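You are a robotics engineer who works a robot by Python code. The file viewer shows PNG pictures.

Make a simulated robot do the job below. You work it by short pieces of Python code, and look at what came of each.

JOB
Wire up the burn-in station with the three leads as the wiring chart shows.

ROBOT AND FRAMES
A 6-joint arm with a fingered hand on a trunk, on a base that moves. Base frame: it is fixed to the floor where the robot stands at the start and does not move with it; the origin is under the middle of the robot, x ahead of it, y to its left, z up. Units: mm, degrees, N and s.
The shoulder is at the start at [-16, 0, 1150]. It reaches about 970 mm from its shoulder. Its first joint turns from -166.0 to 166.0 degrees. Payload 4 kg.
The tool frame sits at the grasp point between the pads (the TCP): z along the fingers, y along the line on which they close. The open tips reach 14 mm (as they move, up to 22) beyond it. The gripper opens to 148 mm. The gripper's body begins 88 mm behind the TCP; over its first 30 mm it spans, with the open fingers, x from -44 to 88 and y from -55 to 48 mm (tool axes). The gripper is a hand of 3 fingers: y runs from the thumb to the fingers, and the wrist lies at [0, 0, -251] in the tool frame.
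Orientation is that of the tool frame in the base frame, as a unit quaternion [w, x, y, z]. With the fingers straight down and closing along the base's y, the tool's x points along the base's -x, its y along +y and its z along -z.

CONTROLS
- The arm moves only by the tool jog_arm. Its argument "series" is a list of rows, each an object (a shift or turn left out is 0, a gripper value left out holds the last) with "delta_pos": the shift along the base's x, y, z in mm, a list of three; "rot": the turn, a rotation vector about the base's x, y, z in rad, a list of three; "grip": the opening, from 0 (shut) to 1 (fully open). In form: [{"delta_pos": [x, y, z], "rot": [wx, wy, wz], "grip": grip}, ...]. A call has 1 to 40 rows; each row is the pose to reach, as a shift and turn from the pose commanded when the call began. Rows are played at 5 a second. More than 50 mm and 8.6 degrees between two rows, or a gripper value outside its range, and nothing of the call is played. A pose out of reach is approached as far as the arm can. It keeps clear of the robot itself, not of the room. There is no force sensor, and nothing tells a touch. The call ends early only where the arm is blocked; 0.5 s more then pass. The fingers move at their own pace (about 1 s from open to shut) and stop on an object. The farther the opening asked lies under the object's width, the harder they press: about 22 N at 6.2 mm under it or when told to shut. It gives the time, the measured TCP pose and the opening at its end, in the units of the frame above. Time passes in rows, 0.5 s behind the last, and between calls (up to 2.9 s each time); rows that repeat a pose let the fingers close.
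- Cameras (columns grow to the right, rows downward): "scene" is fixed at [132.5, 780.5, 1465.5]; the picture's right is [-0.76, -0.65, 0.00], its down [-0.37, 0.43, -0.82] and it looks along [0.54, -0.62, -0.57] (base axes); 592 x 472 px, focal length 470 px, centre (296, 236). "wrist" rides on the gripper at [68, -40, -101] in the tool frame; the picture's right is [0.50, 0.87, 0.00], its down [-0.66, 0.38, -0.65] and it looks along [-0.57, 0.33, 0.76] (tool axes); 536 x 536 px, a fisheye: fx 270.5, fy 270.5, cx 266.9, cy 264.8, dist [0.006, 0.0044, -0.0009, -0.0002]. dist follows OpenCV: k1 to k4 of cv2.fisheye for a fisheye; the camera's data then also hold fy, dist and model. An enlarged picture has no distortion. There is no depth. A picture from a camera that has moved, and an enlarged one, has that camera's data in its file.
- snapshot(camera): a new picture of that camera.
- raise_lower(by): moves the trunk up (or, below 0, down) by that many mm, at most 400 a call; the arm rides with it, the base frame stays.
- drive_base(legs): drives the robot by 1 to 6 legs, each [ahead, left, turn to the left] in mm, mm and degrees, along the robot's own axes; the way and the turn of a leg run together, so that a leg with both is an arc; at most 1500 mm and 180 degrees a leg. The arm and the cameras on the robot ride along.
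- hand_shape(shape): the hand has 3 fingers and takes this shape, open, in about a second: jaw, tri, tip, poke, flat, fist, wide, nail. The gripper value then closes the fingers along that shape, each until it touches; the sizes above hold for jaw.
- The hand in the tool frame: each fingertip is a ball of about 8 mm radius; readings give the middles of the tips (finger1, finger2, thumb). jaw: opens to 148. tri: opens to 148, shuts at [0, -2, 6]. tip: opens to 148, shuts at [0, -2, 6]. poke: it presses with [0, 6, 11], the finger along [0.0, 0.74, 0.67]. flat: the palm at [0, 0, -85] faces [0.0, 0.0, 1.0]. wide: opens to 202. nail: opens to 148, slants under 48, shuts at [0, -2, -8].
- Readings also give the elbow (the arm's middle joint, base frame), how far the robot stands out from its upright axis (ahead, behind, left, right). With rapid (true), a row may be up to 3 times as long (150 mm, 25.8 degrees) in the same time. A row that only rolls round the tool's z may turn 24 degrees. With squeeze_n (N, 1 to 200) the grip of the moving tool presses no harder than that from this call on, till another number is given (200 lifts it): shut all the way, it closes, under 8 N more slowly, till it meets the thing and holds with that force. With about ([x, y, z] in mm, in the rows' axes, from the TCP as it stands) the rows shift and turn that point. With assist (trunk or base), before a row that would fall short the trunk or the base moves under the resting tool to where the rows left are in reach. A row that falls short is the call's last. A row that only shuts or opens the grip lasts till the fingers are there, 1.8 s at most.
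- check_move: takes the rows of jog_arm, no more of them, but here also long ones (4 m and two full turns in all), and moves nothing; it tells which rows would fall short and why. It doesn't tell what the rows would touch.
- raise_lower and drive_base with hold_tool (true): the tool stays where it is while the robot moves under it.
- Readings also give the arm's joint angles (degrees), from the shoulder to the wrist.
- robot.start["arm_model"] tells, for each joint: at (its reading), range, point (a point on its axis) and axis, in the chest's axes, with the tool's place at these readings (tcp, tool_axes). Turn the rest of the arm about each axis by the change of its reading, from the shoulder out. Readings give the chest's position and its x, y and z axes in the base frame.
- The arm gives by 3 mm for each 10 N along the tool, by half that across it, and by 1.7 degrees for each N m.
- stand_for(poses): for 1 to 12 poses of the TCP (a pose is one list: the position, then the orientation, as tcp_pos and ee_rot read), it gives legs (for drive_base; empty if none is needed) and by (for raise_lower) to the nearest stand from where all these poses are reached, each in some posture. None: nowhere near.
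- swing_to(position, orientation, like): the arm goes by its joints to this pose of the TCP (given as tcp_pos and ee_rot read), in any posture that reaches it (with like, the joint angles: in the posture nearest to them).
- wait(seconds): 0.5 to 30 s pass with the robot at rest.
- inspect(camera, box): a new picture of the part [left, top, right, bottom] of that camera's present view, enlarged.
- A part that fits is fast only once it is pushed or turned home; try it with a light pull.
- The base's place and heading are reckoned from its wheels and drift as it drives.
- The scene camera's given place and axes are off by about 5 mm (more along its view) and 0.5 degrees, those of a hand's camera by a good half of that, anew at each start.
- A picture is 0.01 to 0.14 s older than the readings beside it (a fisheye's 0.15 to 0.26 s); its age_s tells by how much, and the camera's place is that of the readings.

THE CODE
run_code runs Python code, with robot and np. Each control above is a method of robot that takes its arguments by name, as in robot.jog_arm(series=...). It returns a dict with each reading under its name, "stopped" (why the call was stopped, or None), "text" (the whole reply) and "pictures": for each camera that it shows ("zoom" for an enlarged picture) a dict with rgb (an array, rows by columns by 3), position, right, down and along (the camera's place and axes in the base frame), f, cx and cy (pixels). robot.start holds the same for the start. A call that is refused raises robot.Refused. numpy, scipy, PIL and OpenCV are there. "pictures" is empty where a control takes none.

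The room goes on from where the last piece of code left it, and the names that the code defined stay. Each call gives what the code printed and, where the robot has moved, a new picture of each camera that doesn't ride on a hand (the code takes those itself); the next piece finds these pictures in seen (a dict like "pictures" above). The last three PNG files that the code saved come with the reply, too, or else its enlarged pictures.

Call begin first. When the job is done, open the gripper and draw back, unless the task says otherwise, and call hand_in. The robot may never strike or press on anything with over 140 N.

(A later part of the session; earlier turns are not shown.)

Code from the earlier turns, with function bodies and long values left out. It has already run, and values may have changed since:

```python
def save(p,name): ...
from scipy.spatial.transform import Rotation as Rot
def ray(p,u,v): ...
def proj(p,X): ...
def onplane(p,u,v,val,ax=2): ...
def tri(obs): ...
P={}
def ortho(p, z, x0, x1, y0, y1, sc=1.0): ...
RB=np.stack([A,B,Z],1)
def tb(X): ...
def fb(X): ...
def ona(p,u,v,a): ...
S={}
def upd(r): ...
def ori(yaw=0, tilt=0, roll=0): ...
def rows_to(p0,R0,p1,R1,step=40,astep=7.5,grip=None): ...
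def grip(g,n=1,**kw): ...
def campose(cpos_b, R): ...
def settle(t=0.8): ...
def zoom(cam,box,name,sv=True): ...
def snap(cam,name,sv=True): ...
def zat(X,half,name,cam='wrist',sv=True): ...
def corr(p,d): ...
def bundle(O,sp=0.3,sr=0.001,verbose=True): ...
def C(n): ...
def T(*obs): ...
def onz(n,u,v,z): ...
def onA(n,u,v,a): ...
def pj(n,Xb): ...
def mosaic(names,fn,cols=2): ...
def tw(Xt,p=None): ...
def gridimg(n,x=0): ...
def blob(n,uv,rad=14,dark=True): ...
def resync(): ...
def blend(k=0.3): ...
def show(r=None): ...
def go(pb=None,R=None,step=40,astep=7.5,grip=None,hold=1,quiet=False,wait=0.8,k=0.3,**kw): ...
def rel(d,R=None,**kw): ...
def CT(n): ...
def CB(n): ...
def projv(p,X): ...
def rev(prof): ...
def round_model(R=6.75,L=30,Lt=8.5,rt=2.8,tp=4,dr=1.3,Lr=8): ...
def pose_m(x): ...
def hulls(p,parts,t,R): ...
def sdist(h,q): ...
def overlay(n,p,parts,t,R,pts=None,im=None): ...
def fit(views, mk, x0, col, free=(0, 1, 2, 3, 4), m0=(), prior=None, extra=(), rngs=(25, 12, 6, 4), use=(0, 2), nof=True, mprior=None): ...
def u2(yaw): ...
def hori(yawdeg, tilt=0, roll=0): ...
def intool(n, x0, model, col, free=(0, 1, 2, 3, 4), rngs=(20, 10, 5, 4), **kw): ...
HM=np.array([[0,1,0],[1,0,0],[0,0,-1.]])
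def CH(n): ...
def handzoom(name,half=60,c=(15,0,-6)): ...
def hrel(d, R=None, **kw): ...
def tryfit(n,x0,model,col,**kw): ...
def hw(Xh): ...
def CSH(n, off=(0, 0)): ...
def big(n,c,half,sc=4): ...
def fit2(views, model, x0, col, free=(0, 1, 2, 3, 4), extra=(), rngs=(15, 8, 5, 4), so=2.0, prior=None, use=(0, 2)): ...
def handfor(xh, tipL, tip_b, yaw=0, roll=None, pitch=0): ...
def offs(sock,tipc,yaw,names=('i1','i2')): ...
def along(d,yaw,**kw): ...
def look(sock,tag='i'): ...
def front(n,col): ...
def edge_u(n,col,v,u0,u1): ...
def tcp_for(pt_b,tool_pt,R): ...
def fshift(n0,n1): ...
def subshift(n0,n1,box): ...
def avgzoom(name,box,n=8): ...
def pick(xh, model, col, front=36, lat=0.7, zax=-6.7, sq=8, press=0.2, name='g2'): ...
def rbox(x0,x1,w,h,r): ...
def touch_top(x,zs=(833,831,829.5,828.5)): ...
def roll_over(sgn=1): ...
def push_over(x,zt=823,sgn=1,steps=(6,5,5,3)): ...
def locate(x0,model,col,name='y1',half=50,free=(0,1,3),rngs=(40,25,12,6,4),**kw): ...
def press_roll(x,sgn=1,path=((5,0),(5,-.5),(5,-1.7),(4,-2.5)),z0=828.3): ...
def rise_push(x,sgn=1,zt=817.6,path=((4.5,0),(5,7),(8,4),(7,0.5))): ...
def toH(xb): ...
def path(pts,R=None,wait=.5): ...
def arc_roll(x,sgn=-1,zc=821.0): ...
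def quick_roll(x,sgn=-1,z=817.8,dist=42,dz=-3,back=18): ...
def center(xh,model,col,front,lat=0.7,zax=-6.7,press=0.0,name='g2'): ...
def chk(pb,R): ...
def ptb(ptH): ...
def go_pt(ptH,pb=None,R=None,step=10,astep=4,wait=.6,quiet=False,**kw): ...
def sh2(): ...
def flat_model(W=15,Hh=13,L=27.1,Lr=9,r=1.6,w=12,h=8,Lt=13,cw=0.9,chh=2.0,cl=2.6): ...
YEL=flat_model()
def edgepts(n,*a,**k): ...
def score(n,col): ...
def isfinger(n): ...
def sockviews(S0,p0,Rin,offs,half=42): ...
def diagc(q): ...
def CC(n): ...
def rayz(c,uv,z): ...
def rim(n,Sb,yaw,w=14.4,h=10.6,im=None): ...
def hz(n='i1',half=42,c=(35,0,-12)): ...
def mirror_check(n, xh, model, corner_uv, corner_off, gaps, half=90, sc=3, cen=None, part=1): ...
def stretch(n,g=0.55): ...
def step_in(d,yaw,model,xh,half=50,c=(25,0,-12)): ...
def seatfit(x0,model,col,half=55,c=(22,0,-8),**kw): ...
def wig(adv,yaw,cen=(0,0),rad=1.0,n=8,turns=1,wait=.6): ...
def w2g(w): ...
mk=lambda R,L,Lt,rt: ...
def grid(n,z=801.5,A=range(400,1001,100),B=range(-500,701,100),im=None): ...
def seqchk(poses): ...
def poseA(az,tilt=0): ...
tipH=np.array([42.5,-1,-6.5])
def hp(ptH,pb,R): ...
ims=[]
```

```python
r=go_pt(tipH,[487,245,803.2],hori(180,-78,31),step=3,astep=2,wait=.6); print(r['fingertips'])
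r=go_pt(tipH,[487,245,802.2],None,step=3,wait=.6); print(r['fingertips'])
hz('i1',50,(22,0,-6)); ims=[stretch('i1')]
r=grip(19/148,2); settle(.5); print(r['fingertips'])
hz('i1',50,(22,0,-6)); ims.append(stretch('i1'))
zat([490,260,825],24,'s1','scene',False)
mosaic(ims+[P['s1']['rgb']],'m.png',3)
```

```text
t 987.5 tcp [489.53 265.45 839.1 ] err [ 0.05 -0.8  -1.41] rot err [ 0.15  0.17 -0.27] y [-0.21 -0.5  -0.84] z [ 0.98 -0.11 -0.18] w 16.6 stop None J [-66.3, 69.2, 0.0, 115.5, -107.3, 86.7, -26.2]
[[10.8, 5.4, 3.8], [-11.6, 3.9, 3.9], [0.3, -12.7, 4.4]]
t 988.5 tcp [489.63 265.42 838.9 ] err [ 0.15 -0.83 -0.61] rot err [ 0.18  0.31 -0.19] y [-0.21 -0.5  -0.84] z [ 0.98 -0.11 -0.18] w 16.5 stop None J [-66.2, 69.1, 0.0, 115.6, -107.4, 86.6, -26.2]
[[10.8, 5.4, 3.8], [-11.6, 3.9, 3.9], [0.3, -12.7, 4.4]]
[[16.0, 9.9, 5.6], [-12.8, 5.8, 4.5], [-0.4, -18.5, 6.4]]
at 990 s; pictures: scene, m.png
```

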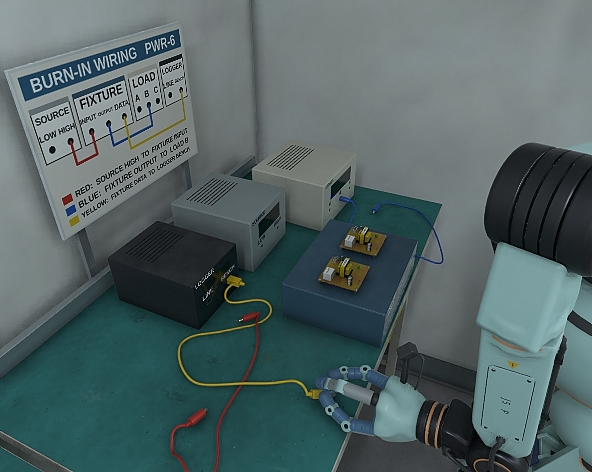

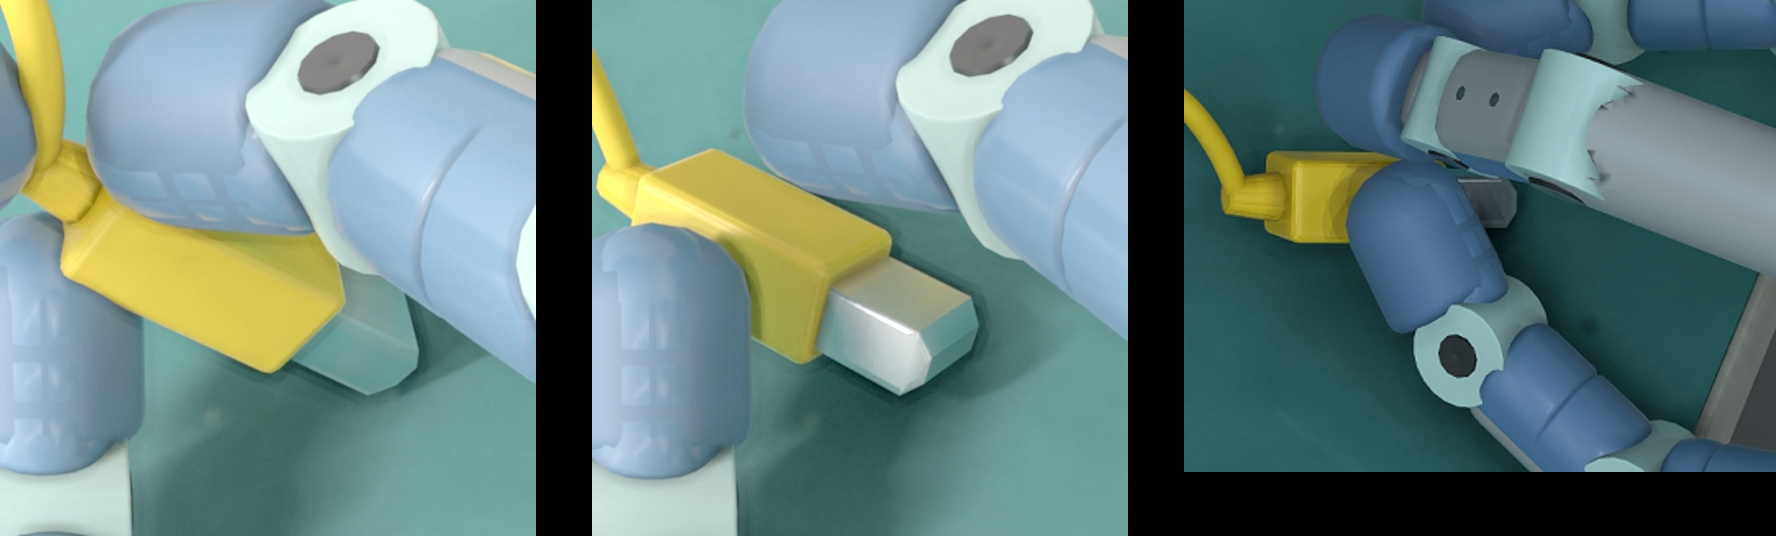

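```python
rel([0,0,30],step=6,wait=0,quiet=True)
go([490,255,890],hori(180,-78,0),wait=0,quiet=True,astep=5)
go([520,265,900],hori(180,-30),wait=0,quiet=True,astep=4)
go([520,265,900],hori(180),wait=.6,astep=4)
grip(29/148,1); settle(.5)
zat([505,260,808],22,'s1','scene',False); zat([505,260,808],50,'y1',sv=False)
mosaic([P['s1']['rgb'],stretch('y1')],'m.png',2)
```

```text
t 998.7 tcp [519.81 265.82 899.4 ] err [-0.19  0.82 -0.6 ] rot err [ 0.02  0.16 -0.06] y [-1.  0.  0.] z [-0.  0. -1.] w 18.3 stop None J [-38.1, 36.3, 0.0, 103.4, -5.9, 36.0, -136.8]
at 1000 s; pictures: scene, m.png
```

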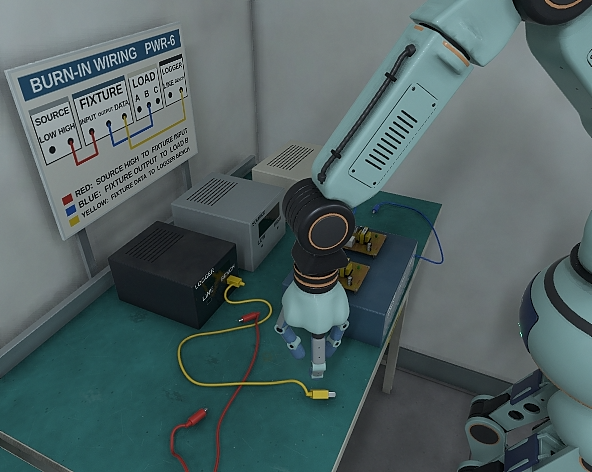

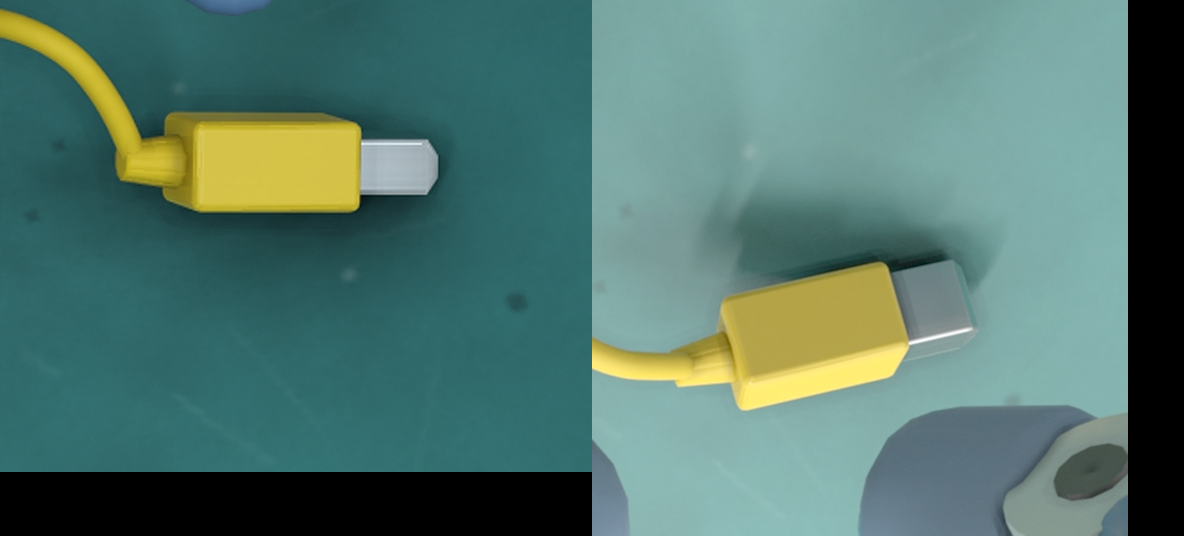

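```python
f0=onz('s1',360,166,811); r0=onz('s1',180,163,811); hd=np.arctan2(*(f0-r0)[[1,0]]); print(f0,r0,np.degrees(hd))
for roll0 in [50,130]:
    x,m,ims=fit([('y1',CB('y1'))],lambda:YEL,np.r_[f0,hd,0,np.radians(roll0)],'yellow',free=(0,1,3,5),rngs=(40,25,12,6,4))
    ims.append(overlay('s1',CB('s1'),YEL,*pose_m(x)))
    mosaic(ims,f'm{roll0}.png',2)
```

```text
[494.18 255.55 811.  ] [519.17 266.67 811.  ] -156.00297541380377
fit pos [498.46 256.27 811.  ] ypr [-136.4     0.     32.71] m [] n [94] mad 0.34 sd [0.08 0.07 0.21 0.55]
fit pos [498.21 255.76 811.  ] ypr [-136.51    0.     97.83] m [] n [89] mad 0.28 sd [0.06 0.06 0.21 0.55]
at 1000 s; pictures: m50.png, m130.png
```

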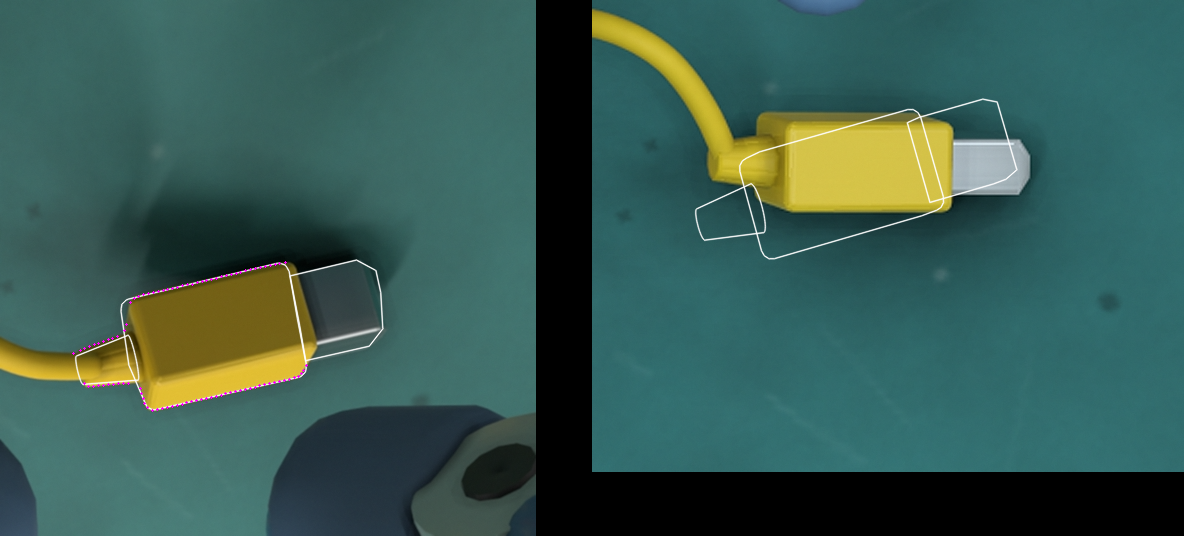

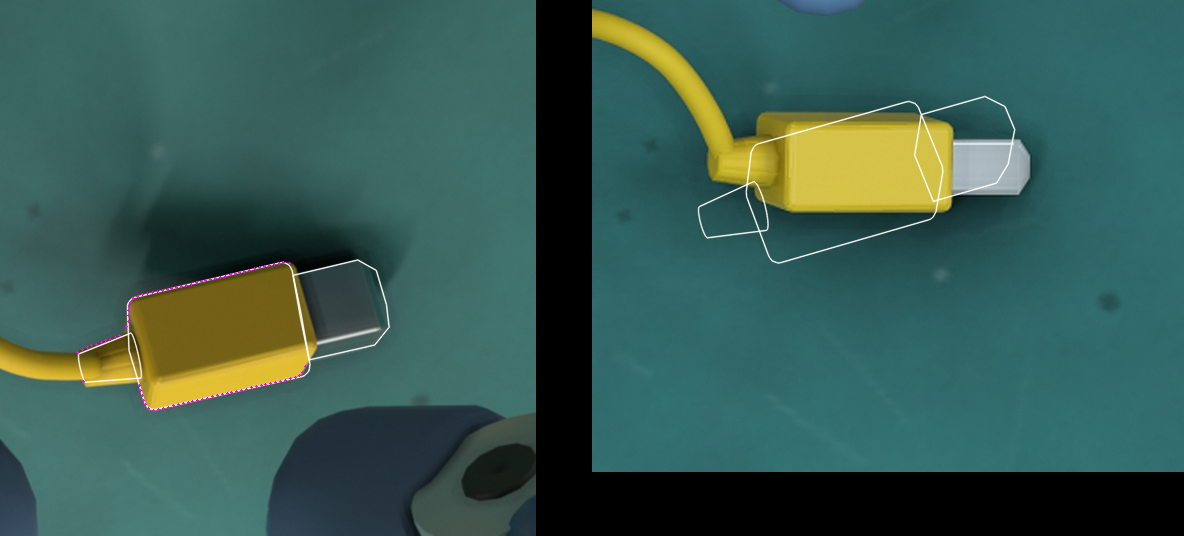

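```python
tp_,e=T(('s1',438,167),('y1',378,298)); re_,e2=T(('s1',122,166),('y1',85,366)); print(tp_,e,re_,e2,np.linalg.norm(tp_-re_))
d=(tp_-re_)/np.linalg.norm(tp_-re_); x0=np.r_[tp_-13*d,np.arctan2(d[1],d[0]),-np.arcsin(d[2]),0]; print(np.degrees(x0[3:]))
xs=[]
for roll0 in [50,130]:
    x0[5]=np.radians(roll0)
    x,ims=fit2(['y1','s1'],YEL,toH(x0),'yellow',free=(0,1,2,3,4,5),rngs=(30,15,8,5,4)); xs.append(x)
    mosaic(ims,f'm{roll0}.png',2)
```

```text
[485.88 247.88 805.63] [1.62, 1.62] [525.13 276.41 818.81] [0.5, 0.5] 50.28141553844597
[-143.98   15.2     0.  ]
fit pos [ 20.18  10.21 -86.59] ypr [37.29 14.02 37.31] off [-2.44 -1.7 ] n [102, 56] mad 0.4 sd [0.13 0.24 0.58 0.09 0.16 0.51]
fit pos [ 20.87   9.03 -89.47] ypr [ 36.58  15.36 134.51] off [-2.25  0.69] n [100, 95] mad 0.21 sd [0.04 0.07 0.17 0.06 0.07 0.08]
at 1000 s; pictures: m50.png, m130.png
```

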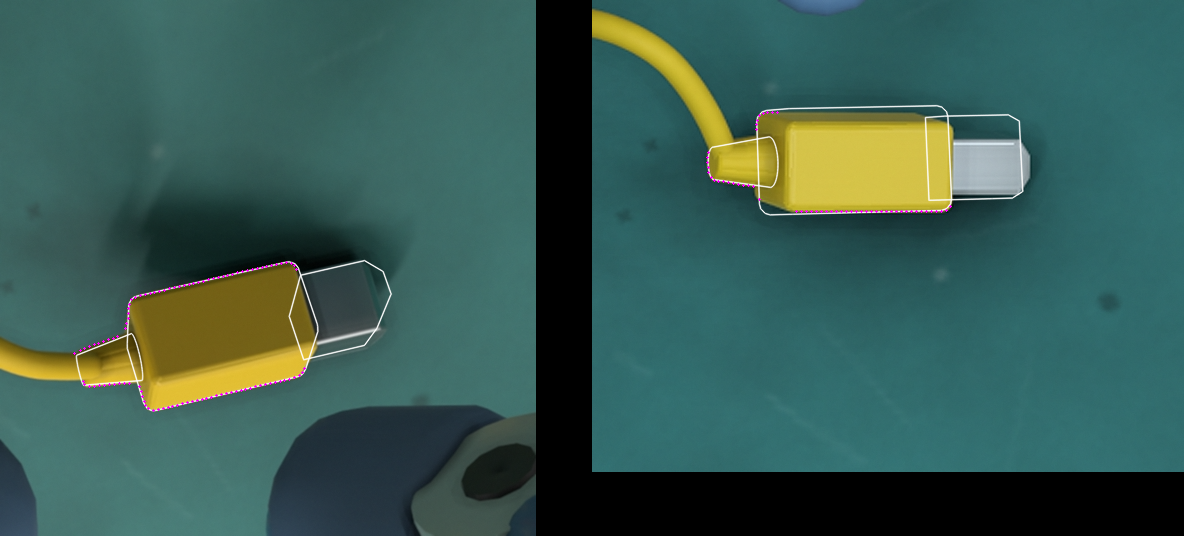

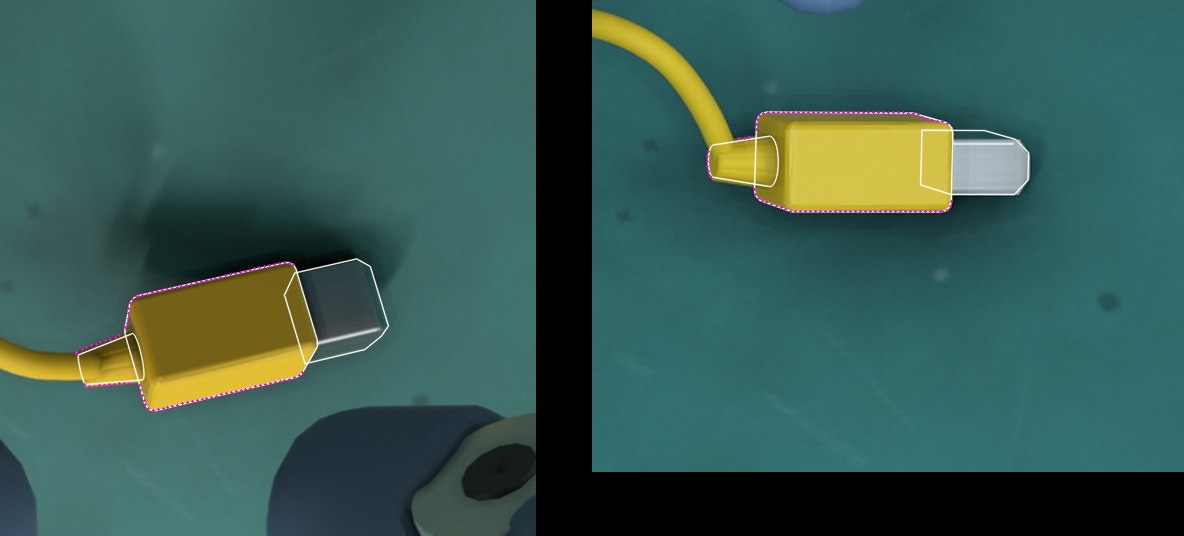

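```python
xH=xs[1].copy(); RH=RB.T@S['cR']@HM
def fromH(xh):
    RH=RB.T@S['cR']@HM; t,R=pose_m(np.array(xh,float)); return np.r_[tb(S['cp'])+RH@t,Rot.from_matrix(RH@R).as_euler('ZYX')]
xw=fromH(xH); xw[5]-=np.pi; print(xw[:3],np.degrees(xw[3:]))
want=np.array([28.5,0,-8,0,np.radians(4),np.radians(-16)])
pg,Rg=handfor(want,0,xw[:3],np.degrees(xw[3]),np.degrees(xw[5]),np.degrees(xw[4])); RHg=RB.T@Rg@HM
print(pg,RHg)
for nm,q in dict(f1=[9.5,17,-5.5],f2=[9.5,-17,-5.5],th=[-19.5,0,-6],k1=[23,42,45],cam=[-40,68,101]).items(): print(nm,pg+RHg@q)
print(seqchk([([520,265,900],hori(100)),([520,265,900],hori(0)),([520,265,900],hori(-100)),(pg+40*RHg[:,2],Rg),(pg,Rg)]))
print(seqchk([(pg+40*RHg[:,2],Rg),(pg,Rg)]))
```

```text
[499.   256.23 810.36] [-143.45   15.32  -45.53]
[522.11 269.69 823.05] [[-0.77  0.62  0.16]
 [-0.61 -0.62 -0.49]
 [-0.21 -0.48  0.86]]
f1 [524.53 256.03 808.32]
f2 [503.35 277.16 824.48]
th [536.05 284.54 821.92]
k1 [537.98 207.44 836.87]
cam [611.49 202.2  885.35]
would fall short: row 3, 4, 5 (row 3: joint 6 at its end (1 is at the shoulder); short by 1.0 mm and 43.0 degrees; another posture of the arm reaches the last pose; with assist the robot looks for a place from which the rows are in reach)
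fingertips at the last pose, as now bent (base frame): [[436.0, 388.0, 806.0], [405.0, 405.0, 825.0], [440.0, 424.0, 823.0]]
would fall short: row 1, 2 (row 1: joint 6 at its end (1 is at the shoulder); short by 31.0 mm and 34.0 degrees; another posture of the arm reaches the last pose; with assist the robot looks for a place from which the rows are in reach)
fingertips at the last pose, as now bent (base frame): [[436.0, 388.0, 806.0], [405.0, 405.0, 825.0], [440.0, 424.0, 823.0]]
at 1000 s; pictures: scene
```

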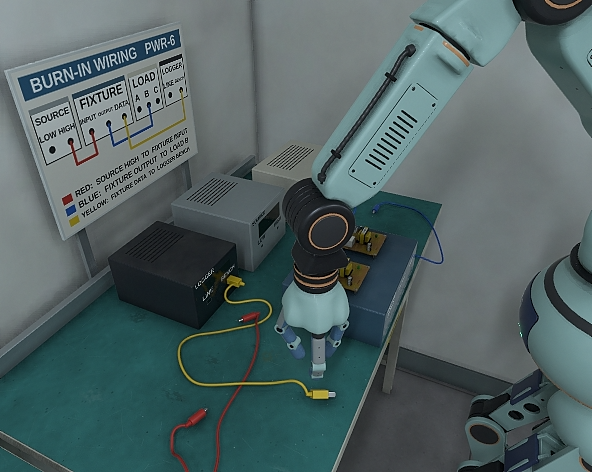

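```python
go([530,265,910],hori(70),wait=0,quiet=True)
go([530,265,910],hori(-40),wait=0,quiet=True)
go([530,265,910],hori(-110,0,-20),wait=.5)
print(seqchk([(pg+50*RHg[:,2],Rg),(pg,Rg)]))
```

```text
t 1009.6 tcp [531.84 264.97 910.8 ] err [ 1.84 -0.03  0.8 ] rot err [0.13 0.02 0.02] y [-0.34 -0.94 -0.  ] z [-0.32  0.12 -0.94] w 28.1 stop None J [-29.9, 42.6, 0.0, 89.7, 15.1, 56.5, 130.5]
every row is in reach
fingertips at the last pose, as now bent (base frame): [[435.0, 388.0, 806.0], [404.0, 405.0, 825.0], [439.0, 424.0, 823.0]]
at 1010 s; pictures: scene
```

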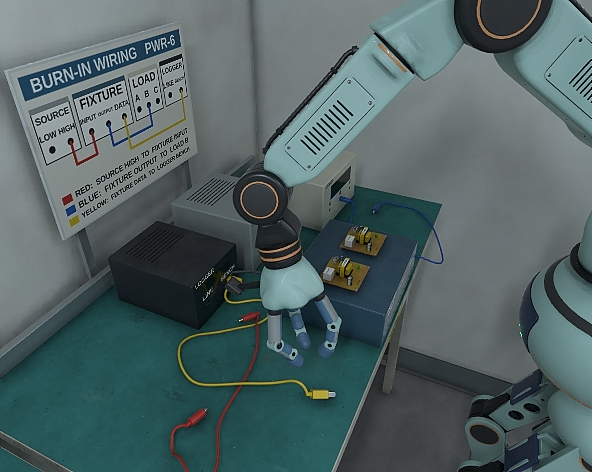

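```python
grip(25/148,1)
go(pg+55*RHg[:,2],Rg,step=15,astep=4,wait=0,quiet=True)
go(pg+22*RHg[:,2],Rg,step=8,wait=.7)
hz('i1',55,(18,0,-28)); zat([510,262,815],24,'s1','scene',False)
x,ims=fit2(['i1','s1'],YEL,want+[0,0,-22,0,0,0],'yellow',free=(0,1,2,3,4,5),rngs=(30,15,8,5,4))
mosaic(ims,'m.png',2)
```

```text
t 1015.0 tcp [524.58 258.52 843.5 ] err [-1.1  -0.36  1.62] rot err [-0.25 -0.18  0.05] y [-0.76 -0.61 -0.2 ] z [-0.16  0.49 -0.86] w 24.2 stop None J [-22.1, 44.7, 0.0, 107.3, 57.6, 34.6, 108.6]
fit pos [ 30.44  -3.52 -32.12] ypr [ -2.7   -0.12 -25.38] off [-0.9   1.15] n [72, 67] mad 0.32 sd [0.07 0.13 0.19 0.07 0.08 0.15]
at 1015 s; pictures: scene, m.png
```

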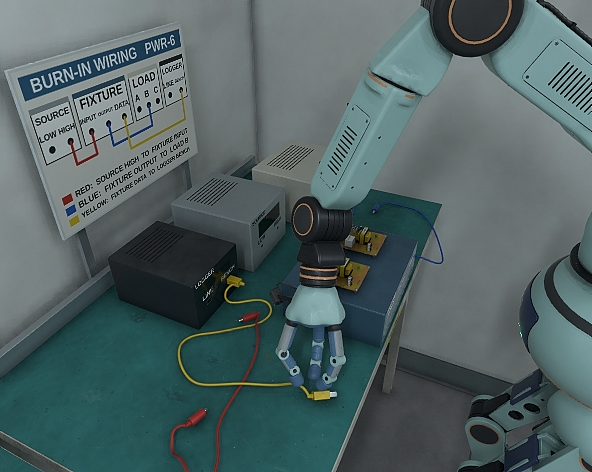

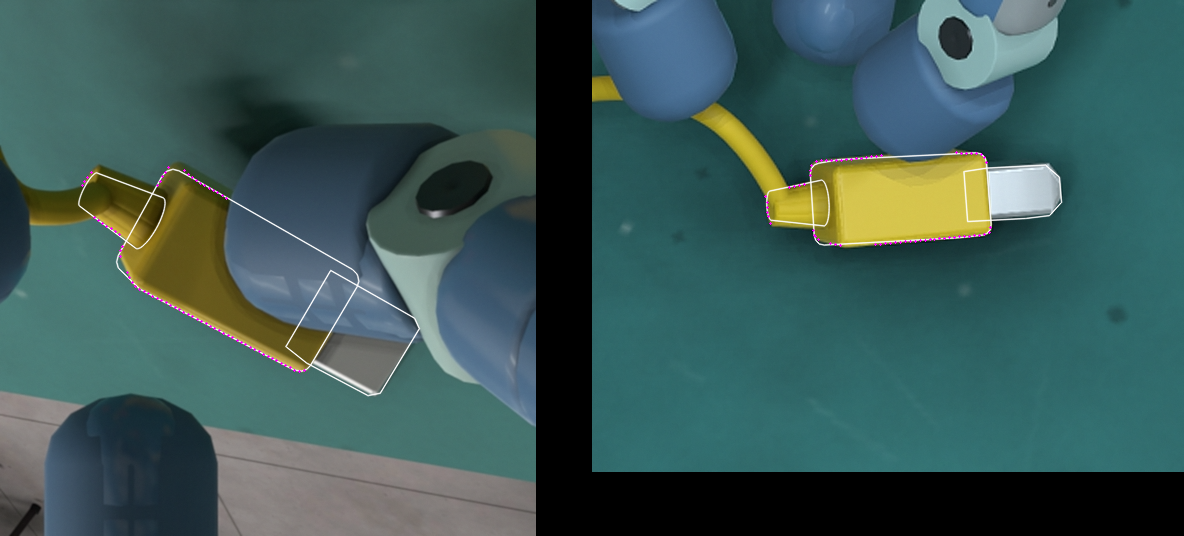

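```python
hrel([2.2,-3.0,-10],step=6,wait=0,quiet=True)
hrel([0,0,-13.3],step=4,wait=.5)
print(S['r']['fingertips'])
hz('i1',50,(20,0,-8)); a=stretch('i1')
r=grip(13/148,2,squeeze_n=12); r=settle(.5); print(r['width'],r['fingertips'])
hz('i1',50,(20,0,-8)); zat([510,262,815],24,'s1','scene',False)
mosaic([a,stretch('i1'),P['s1']['rgb']],'m.png',3)
```

```text
t 1017.2 tcp [519.05 269.36 821.9 ] err [ 1.03 -1.35 -1.48] rot err [-0.17 -0.13  0.03] y [-0.76 -0.61 -0.2 ] z [-0.16  0.49 -0.86] w 24.2 stop None J [-23.6, 47.1, 0.0, 106.9, 61.0, 33.0, 106.2]
[[18.0, 10.4, 6.7], [-16.3, 9.9, 6.2], [0.0, -21.0, 6.2]]
12.0 [[13.4, 6.8, 5.7], [-12.7, 7.8, 6.2], [-0.3, -14.2, 6.5]]
at 1019 s; pictures: scene, m.png
```

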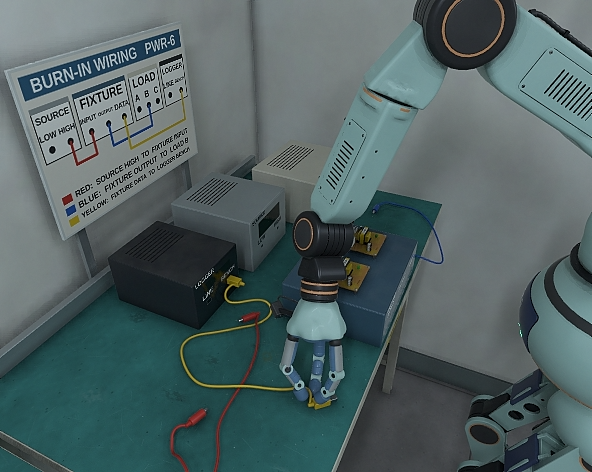

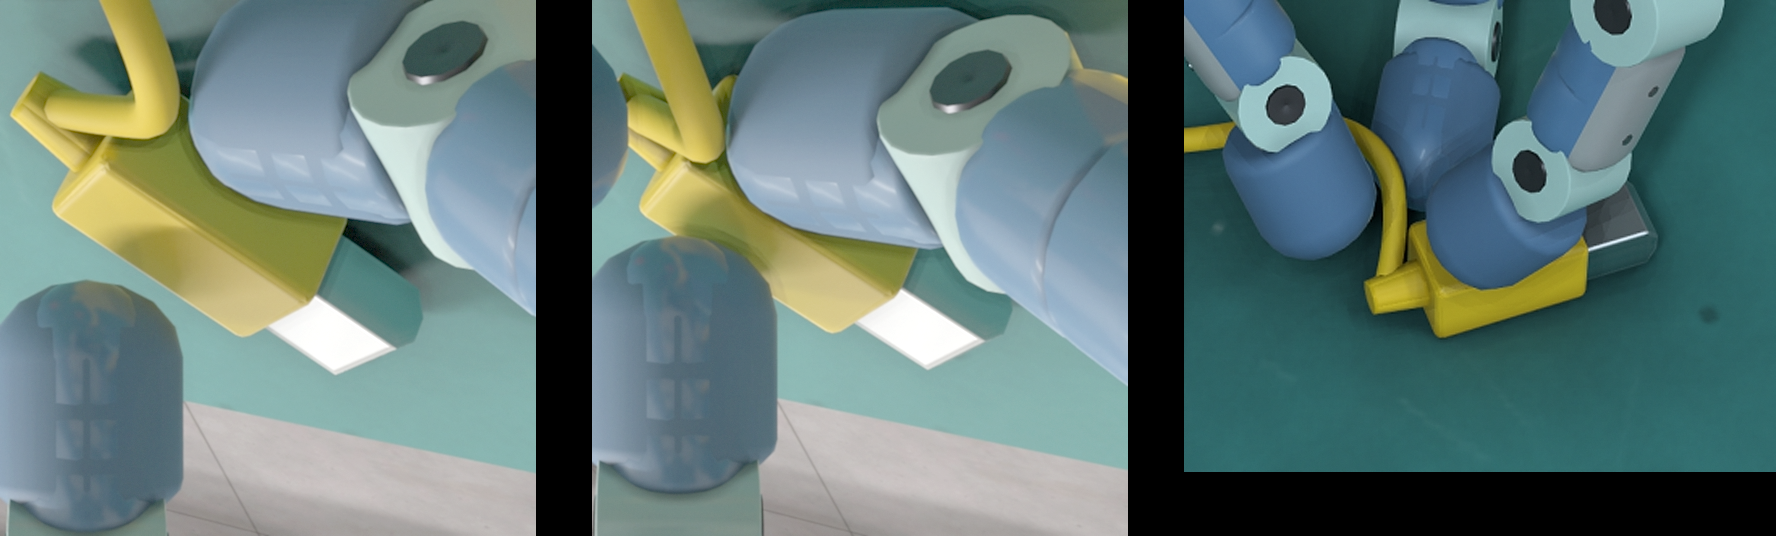

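```python
grip(28/148,2); hrel([0,0,35],step=8,wait=0,quiet=True)
go([520,275,865],hori(-125),astep=4,wait=.8)
handzoom('g1',70,c=(15,0,-56)); zat([510,268,810],24,'s1','scene',False)
mosaic([stretch('g1'),P['s1']['rgb']],'m.png',2)
```

```text
t 1024.2 tcp [520.42 273.76 864.6 ] err [ 0.42 -1.24 -0.4 ] rot err [-0.26 -0.   -0.  ] y [-0.57 -0.82  0.  ] z [ 0. -0. -1.] w 27.6 stop None J [-38.8, 41.0, 0.0, 101.7, -6.9, 33.0, 169.6]
at 1024 s; pictures: scene, m.png
```

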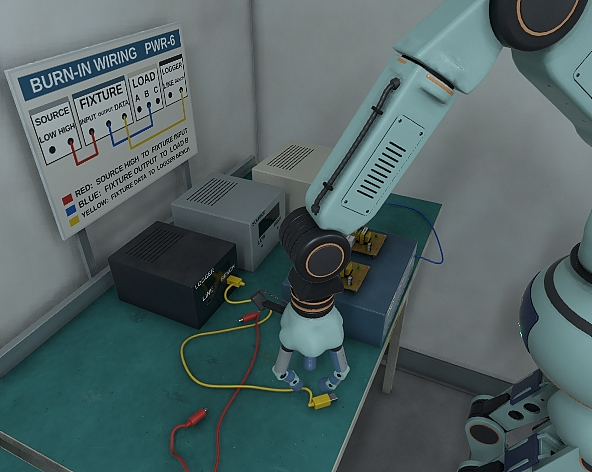

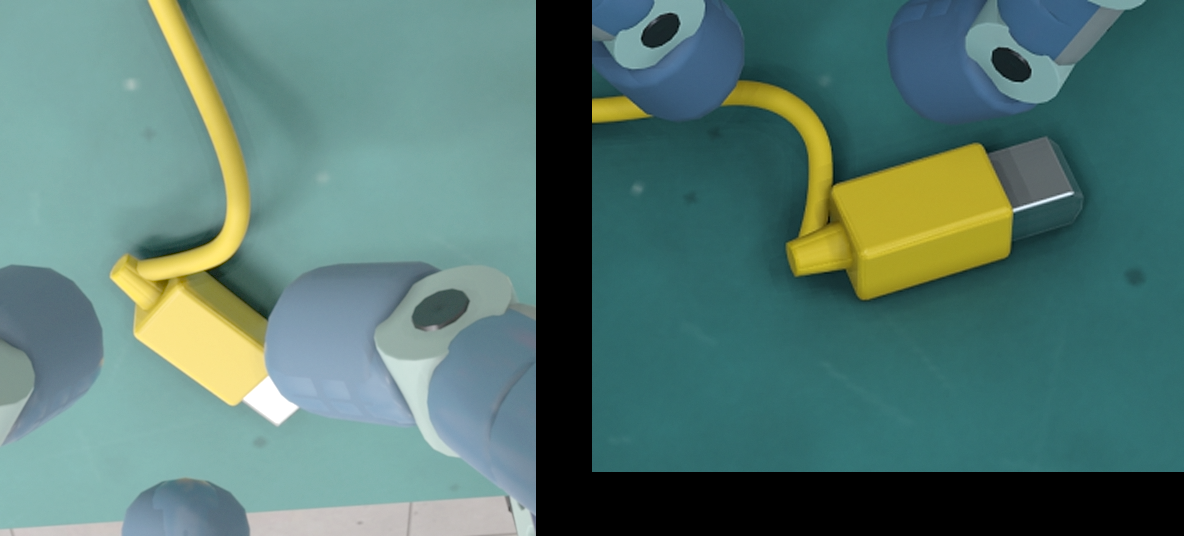

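```python
f0=onz('s1',998,205,808) if False else onz('s1',406,205,808); r0=onz('s1',252,243,808); hd=np.arctan2(*(f0-r0)[[1,0]]); print(f0,r0,np.degrees(hd))
for roll0 in [0,90]:
    x,ims=fit2(['g1','s1'],YEL,toH(np.r_[f0,hd,0,np.radians(roll0)]),'yellow',free=(0,1,2,3,4,5),rngs=(30,15,8,5,4)); xs.append(x)
    mosaic(ims,f'm{roll0}.png',2)
```

```text
[490.02 262.48 808.  ] [510.12 279.91 808.  ] -139.08157367756183
fit pos [ 25.06 -15.32 -55.75] ypr [-10.9    0.04   0.46] off [-2.77 -1.17] n [60, 85] mad 0.08 sd [0.08 0.16 0.31 0.08 0.12 0.4 ]
fit pos [ 20.35  -6.3  -38.61] ypr [-10.89  -0.01  83.15] off [-11.25 -16.37] n [59, 85] mad 0.15 sd [0.11 0.23 0.45 0.07 0.12 0.34]
at 1024 s; pictures: m0.png, m90.png
```

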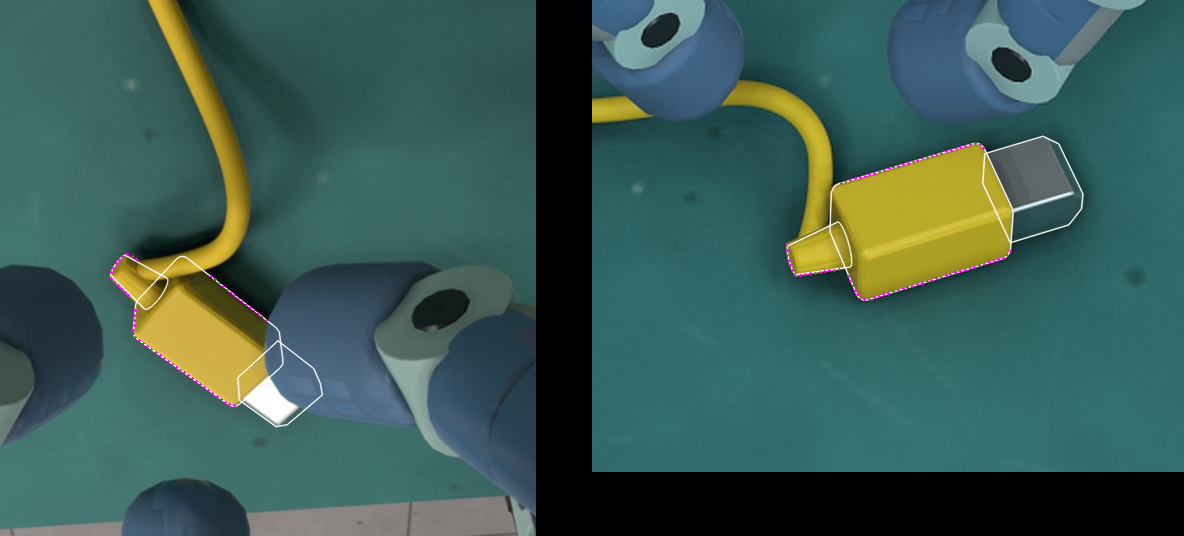

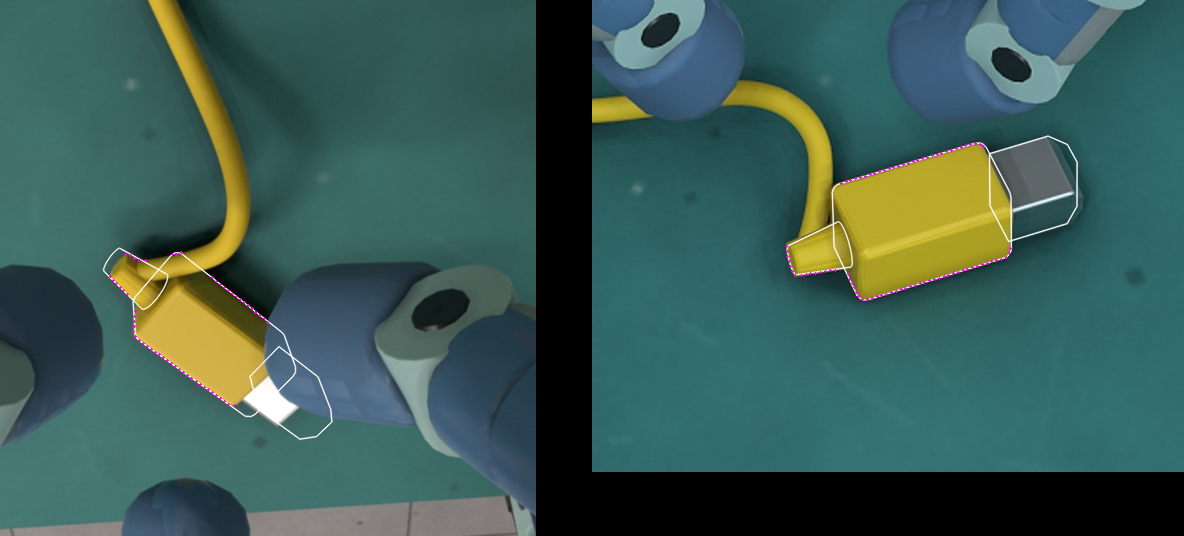

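```python
xw=fromH(xs[-2]); print(xw[:3],np.degrees(xw[3:]))
Rg=hori(-132,0,-6); RHg=RB.T@Rg@HM
pg=np.r_[xw[:2],808.2]-RHg@[26.5,-0.6,-8.0]; print(pg, pg+RHg@[11,19,-5.5])
print(seqchk([(pg+[0,0,30],Rg),(pg,Rg)]).split('\n')[0])
go(pg+[0,0,30],Rg,step=8,astep=2,wait=0,quiet=True)
go(pg+[0,0,8],Rg,step=6,wait=.7)
hz('g2',55,(18,0,-14)); x,m,ims=tryfit('g2',toH(np.r_[xw[:2],808.2,xw[3],0,0]),YEL,'yellow',free=(0,1,2,3))
mosaic([stretch('g2')]+ims,'m.png',2)
```

```text
[493.2  262.81 809.15] [-135.9    -0.02    0.52]
[512.   281.54 816.09] [518.25 261.11 808.64]
every row is in reach
t 1027.5 tcp [512.01 281.79 824.2 ] err [0.01 0.25 0.11] rot err [ 0.11 -0.06 -0.27] y [-0.67 -0.74 -0.  ] z [-0.08  0.07 -0.99] w 27.6 stop None J [-36.7, 46.1, 0.0, 100.4, 5.0, 29.9, 164.7]
fit pos [ 27.11   0.51 -15.98] ypr [-3.7   0.36  6.  ] m [] n [81] mad 0.17 sd [0.15 0.26 0.37 0.17]
at 1027 s; pictures: scene, m.png
```

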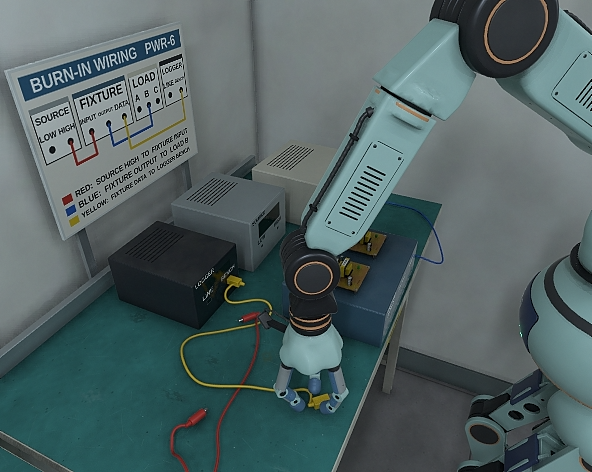

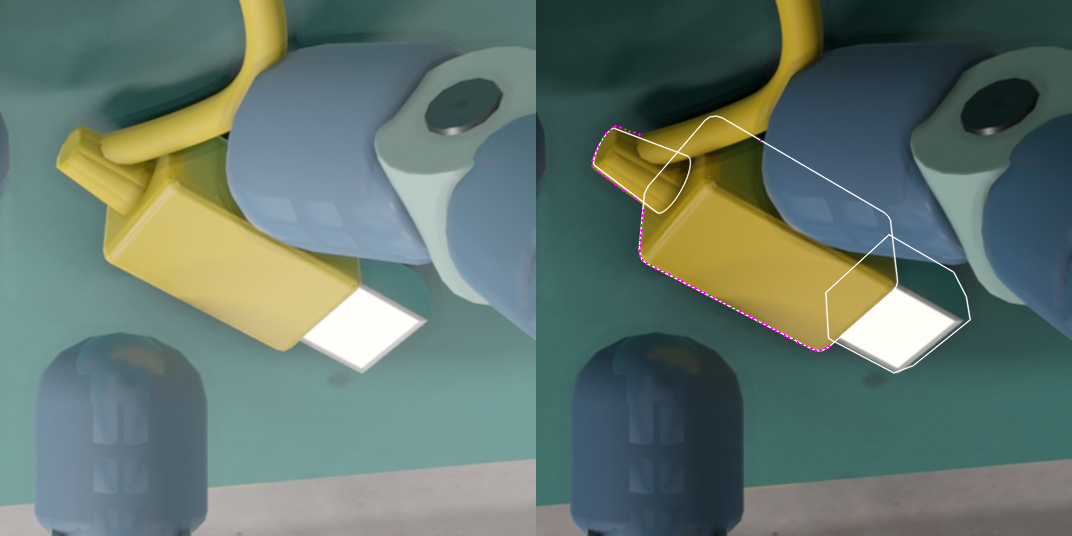

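```python
xw=fromH(x); print(xw[:3],np.degrees(xw[3:]))
Rg=hori(-135.6,0,-4.5); RHg=RB.T@Rg@HM
pg=np.r_[xw[:2],808.2]-RHg@[27.5,0.2,-7.9]
grip(33/148,1)
go(pg+RHg@[5,0,0]+[0,0,8],Rg,step=3,astep=1.5,wait=0,quiet=True,k=0)
go(pg+RHg@[5,0,0],Rg,step=3,wait=0,quiet=True,k=0)
go(pg,Rg,step=2,wait=.6,k=0); print(S['r']['fingertips'])
hz('g2',55,(18,0,-8)); x,m,ims=tryfit('g2',[27.5,0.2,-7.9,0,0,np.radians(4.5)],YEL,'yellow',free=(0,1,2,3))
mosaic([stretch('g2')]+ims,'m.png',2)
```

```text
[492.98 262.28 808.16] [-135.8     0.01   -0.  ]
t 1031.6 tcp [513.36 280.36 816.2 ] err [ 0.45 -0.87  0.11] rot err [ 0.01 -0.    0.28] y [-0.71 -0.7  -0.  ] z [-0.06  0.06 -1.  ] w 32.7 stop None J [-37.3, 46.9, 0.0, 100.4, 2.0, 28.6, 171.0]
[[20.6, 11.9, 5.4], [-22.0, 12.1, 6.1], [-0.4, -24.3, 6.1]]
fit pos [26.91  0.26 -8.41] ypr [-0.22  0.    4.5 ] m [] n [104] mad 0.18 sd [0.07 0.11 0.16 0.14]
at 1032 s; pictures: scene, m.png
```

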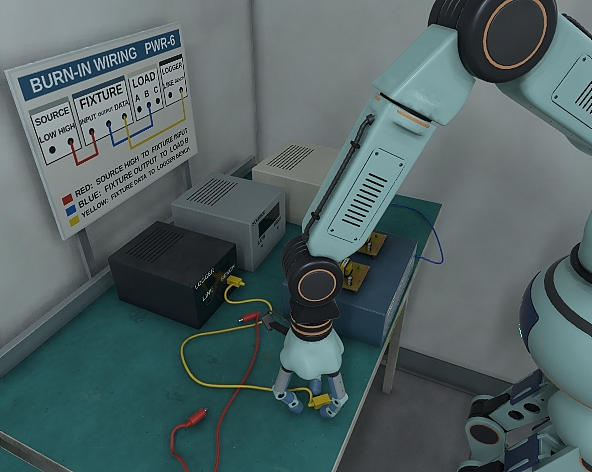

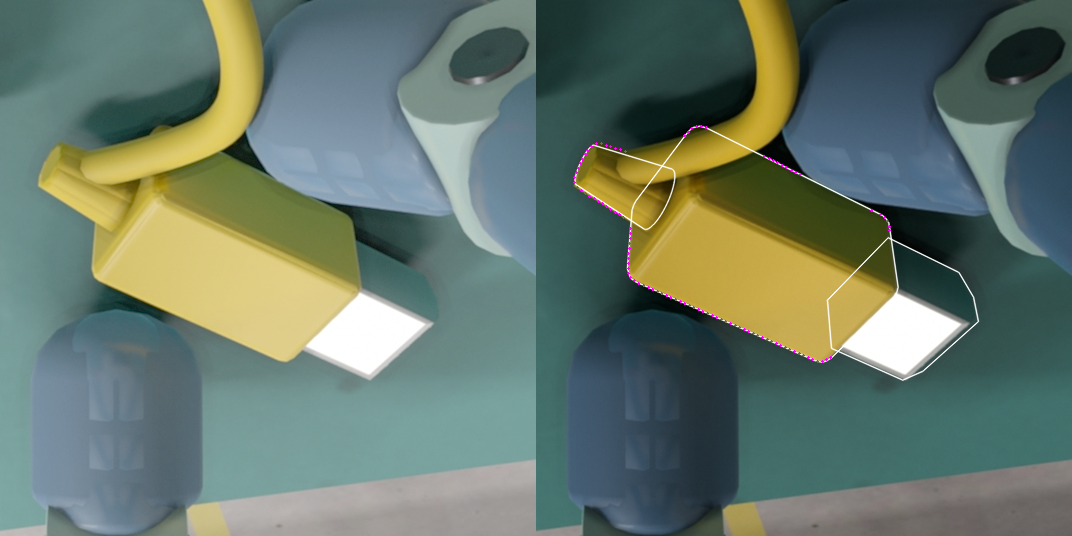

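```python
rel([0,0,-0.9],wait=0,quiet=True)
grip(24/148,1,squeeze_n=14); r=grip(13/148,2,squeeze_n=14); r=settle(.5); print(r['width'],r['fingertips'])
hz('g2',50,(18,0,-6)); a=stretch('g2')
r=rel([0,0,15],step=3,wait=.6,quiet=True); print(r['width'],r['fingertips'])
hz('i1',50,(20,0,-6)); zat([505,272,825],24,'s1','scene',False)
x,ims=fit2(['i1','s1'],YEL,[29,0,-7.5,0,0,0],'yellow',free=(0,1,2,3,4,5),rngs=(20,10,6,4))
mosaic([a,stretch('i1')]+ims,'m.png',2)
```

```text
21.8 [[11.9, 2.7, 3.3], [-13.2, 5.7, 3.7], [-0.4, -12.4, 2.1]]
18.4 [[11.7, 4.4, 2.8], [-13.1, 6.6, 3.5], [0.3, -11.1, 2.8]]
fit pos [21.54 -0.61 -6.77] ypr [-24.14  28.71 -32.02] off [-2.11  0.92] n [51, 4] mad 0.16 sd [0.21 0.21 0.28 0.21 0.18 0.32]
at 1037 s; pictures: scene, m.png
```

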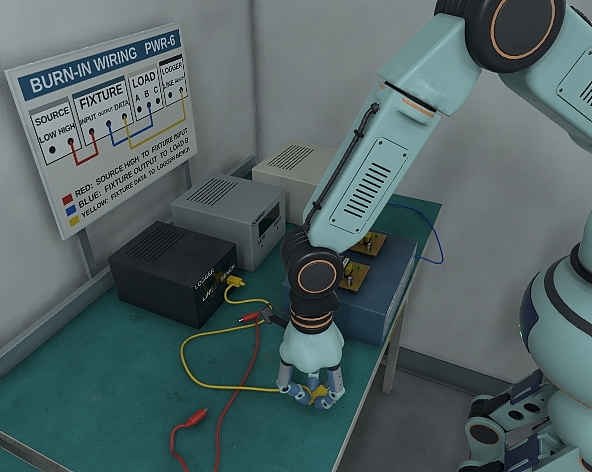

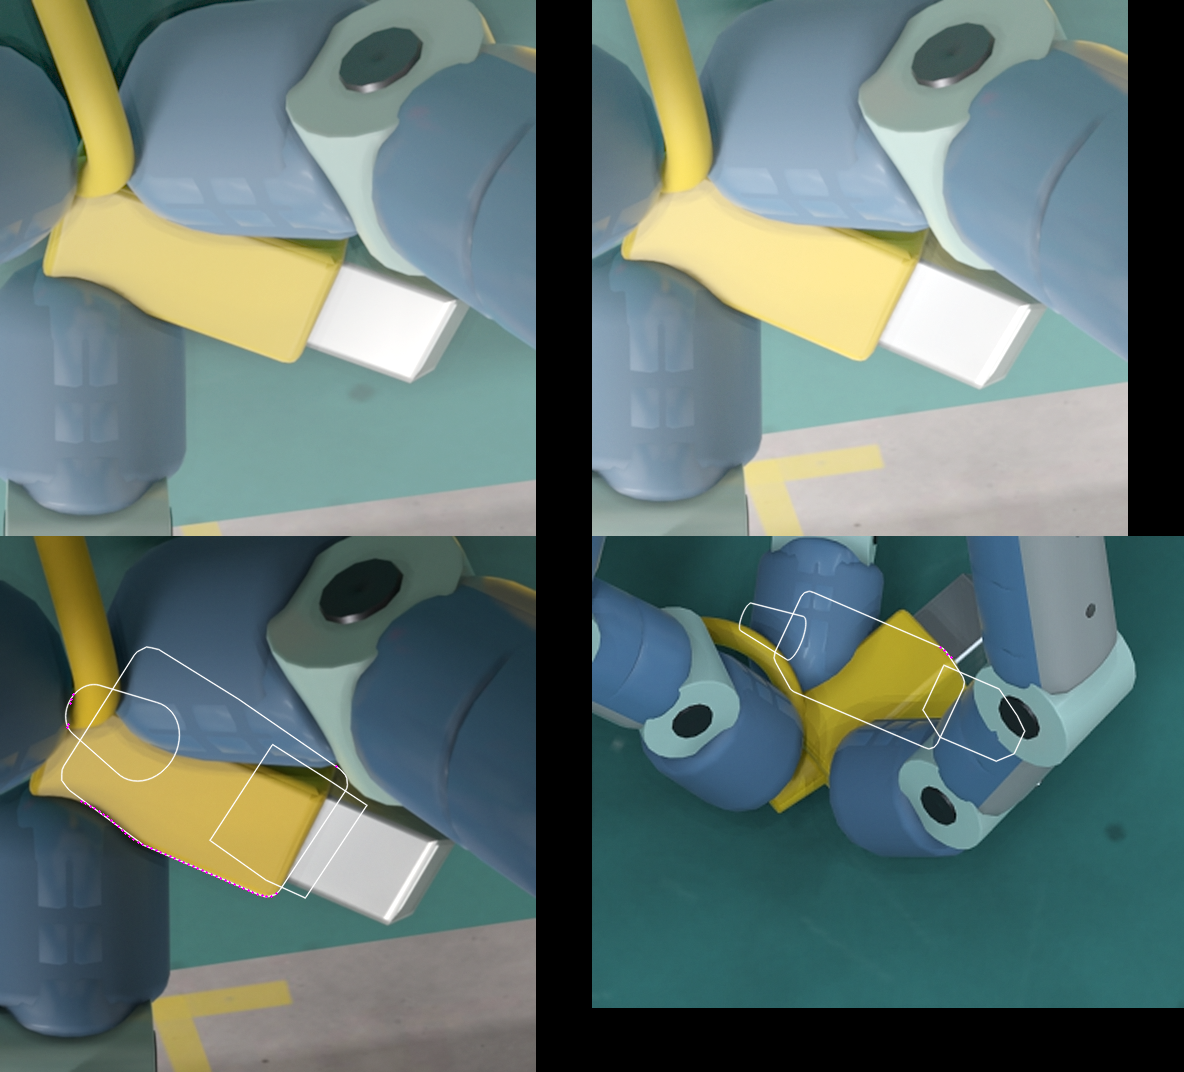

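```python
rel([0,0,-13],step=3,wait=0,quiet=True)
grip(20/148,1); grip(26/148,1); grip(32/148,1); settle(.8)
hz('g2',55,(18,0,-8)); x,m,ims=tryfit('g2',[27.5,0.2,-9.9,0,0,np.radians(4.5)],YEL,'yellow',free=(0,1,2,3))
zat([505,272,812],24,'s1','scene',False)
mosaic([stretch('g2')]+ims+[P['s1']['rgb']],'m.png',3)
```

```text
fit pos [25.05  3.92 -8.72] ypr [9.17 0.   4.5 ] m [] n [110] mad 0.23 sd [0.09 0.18 0.22 0.15]
at 1041 s; pictures: scene, m.png
```

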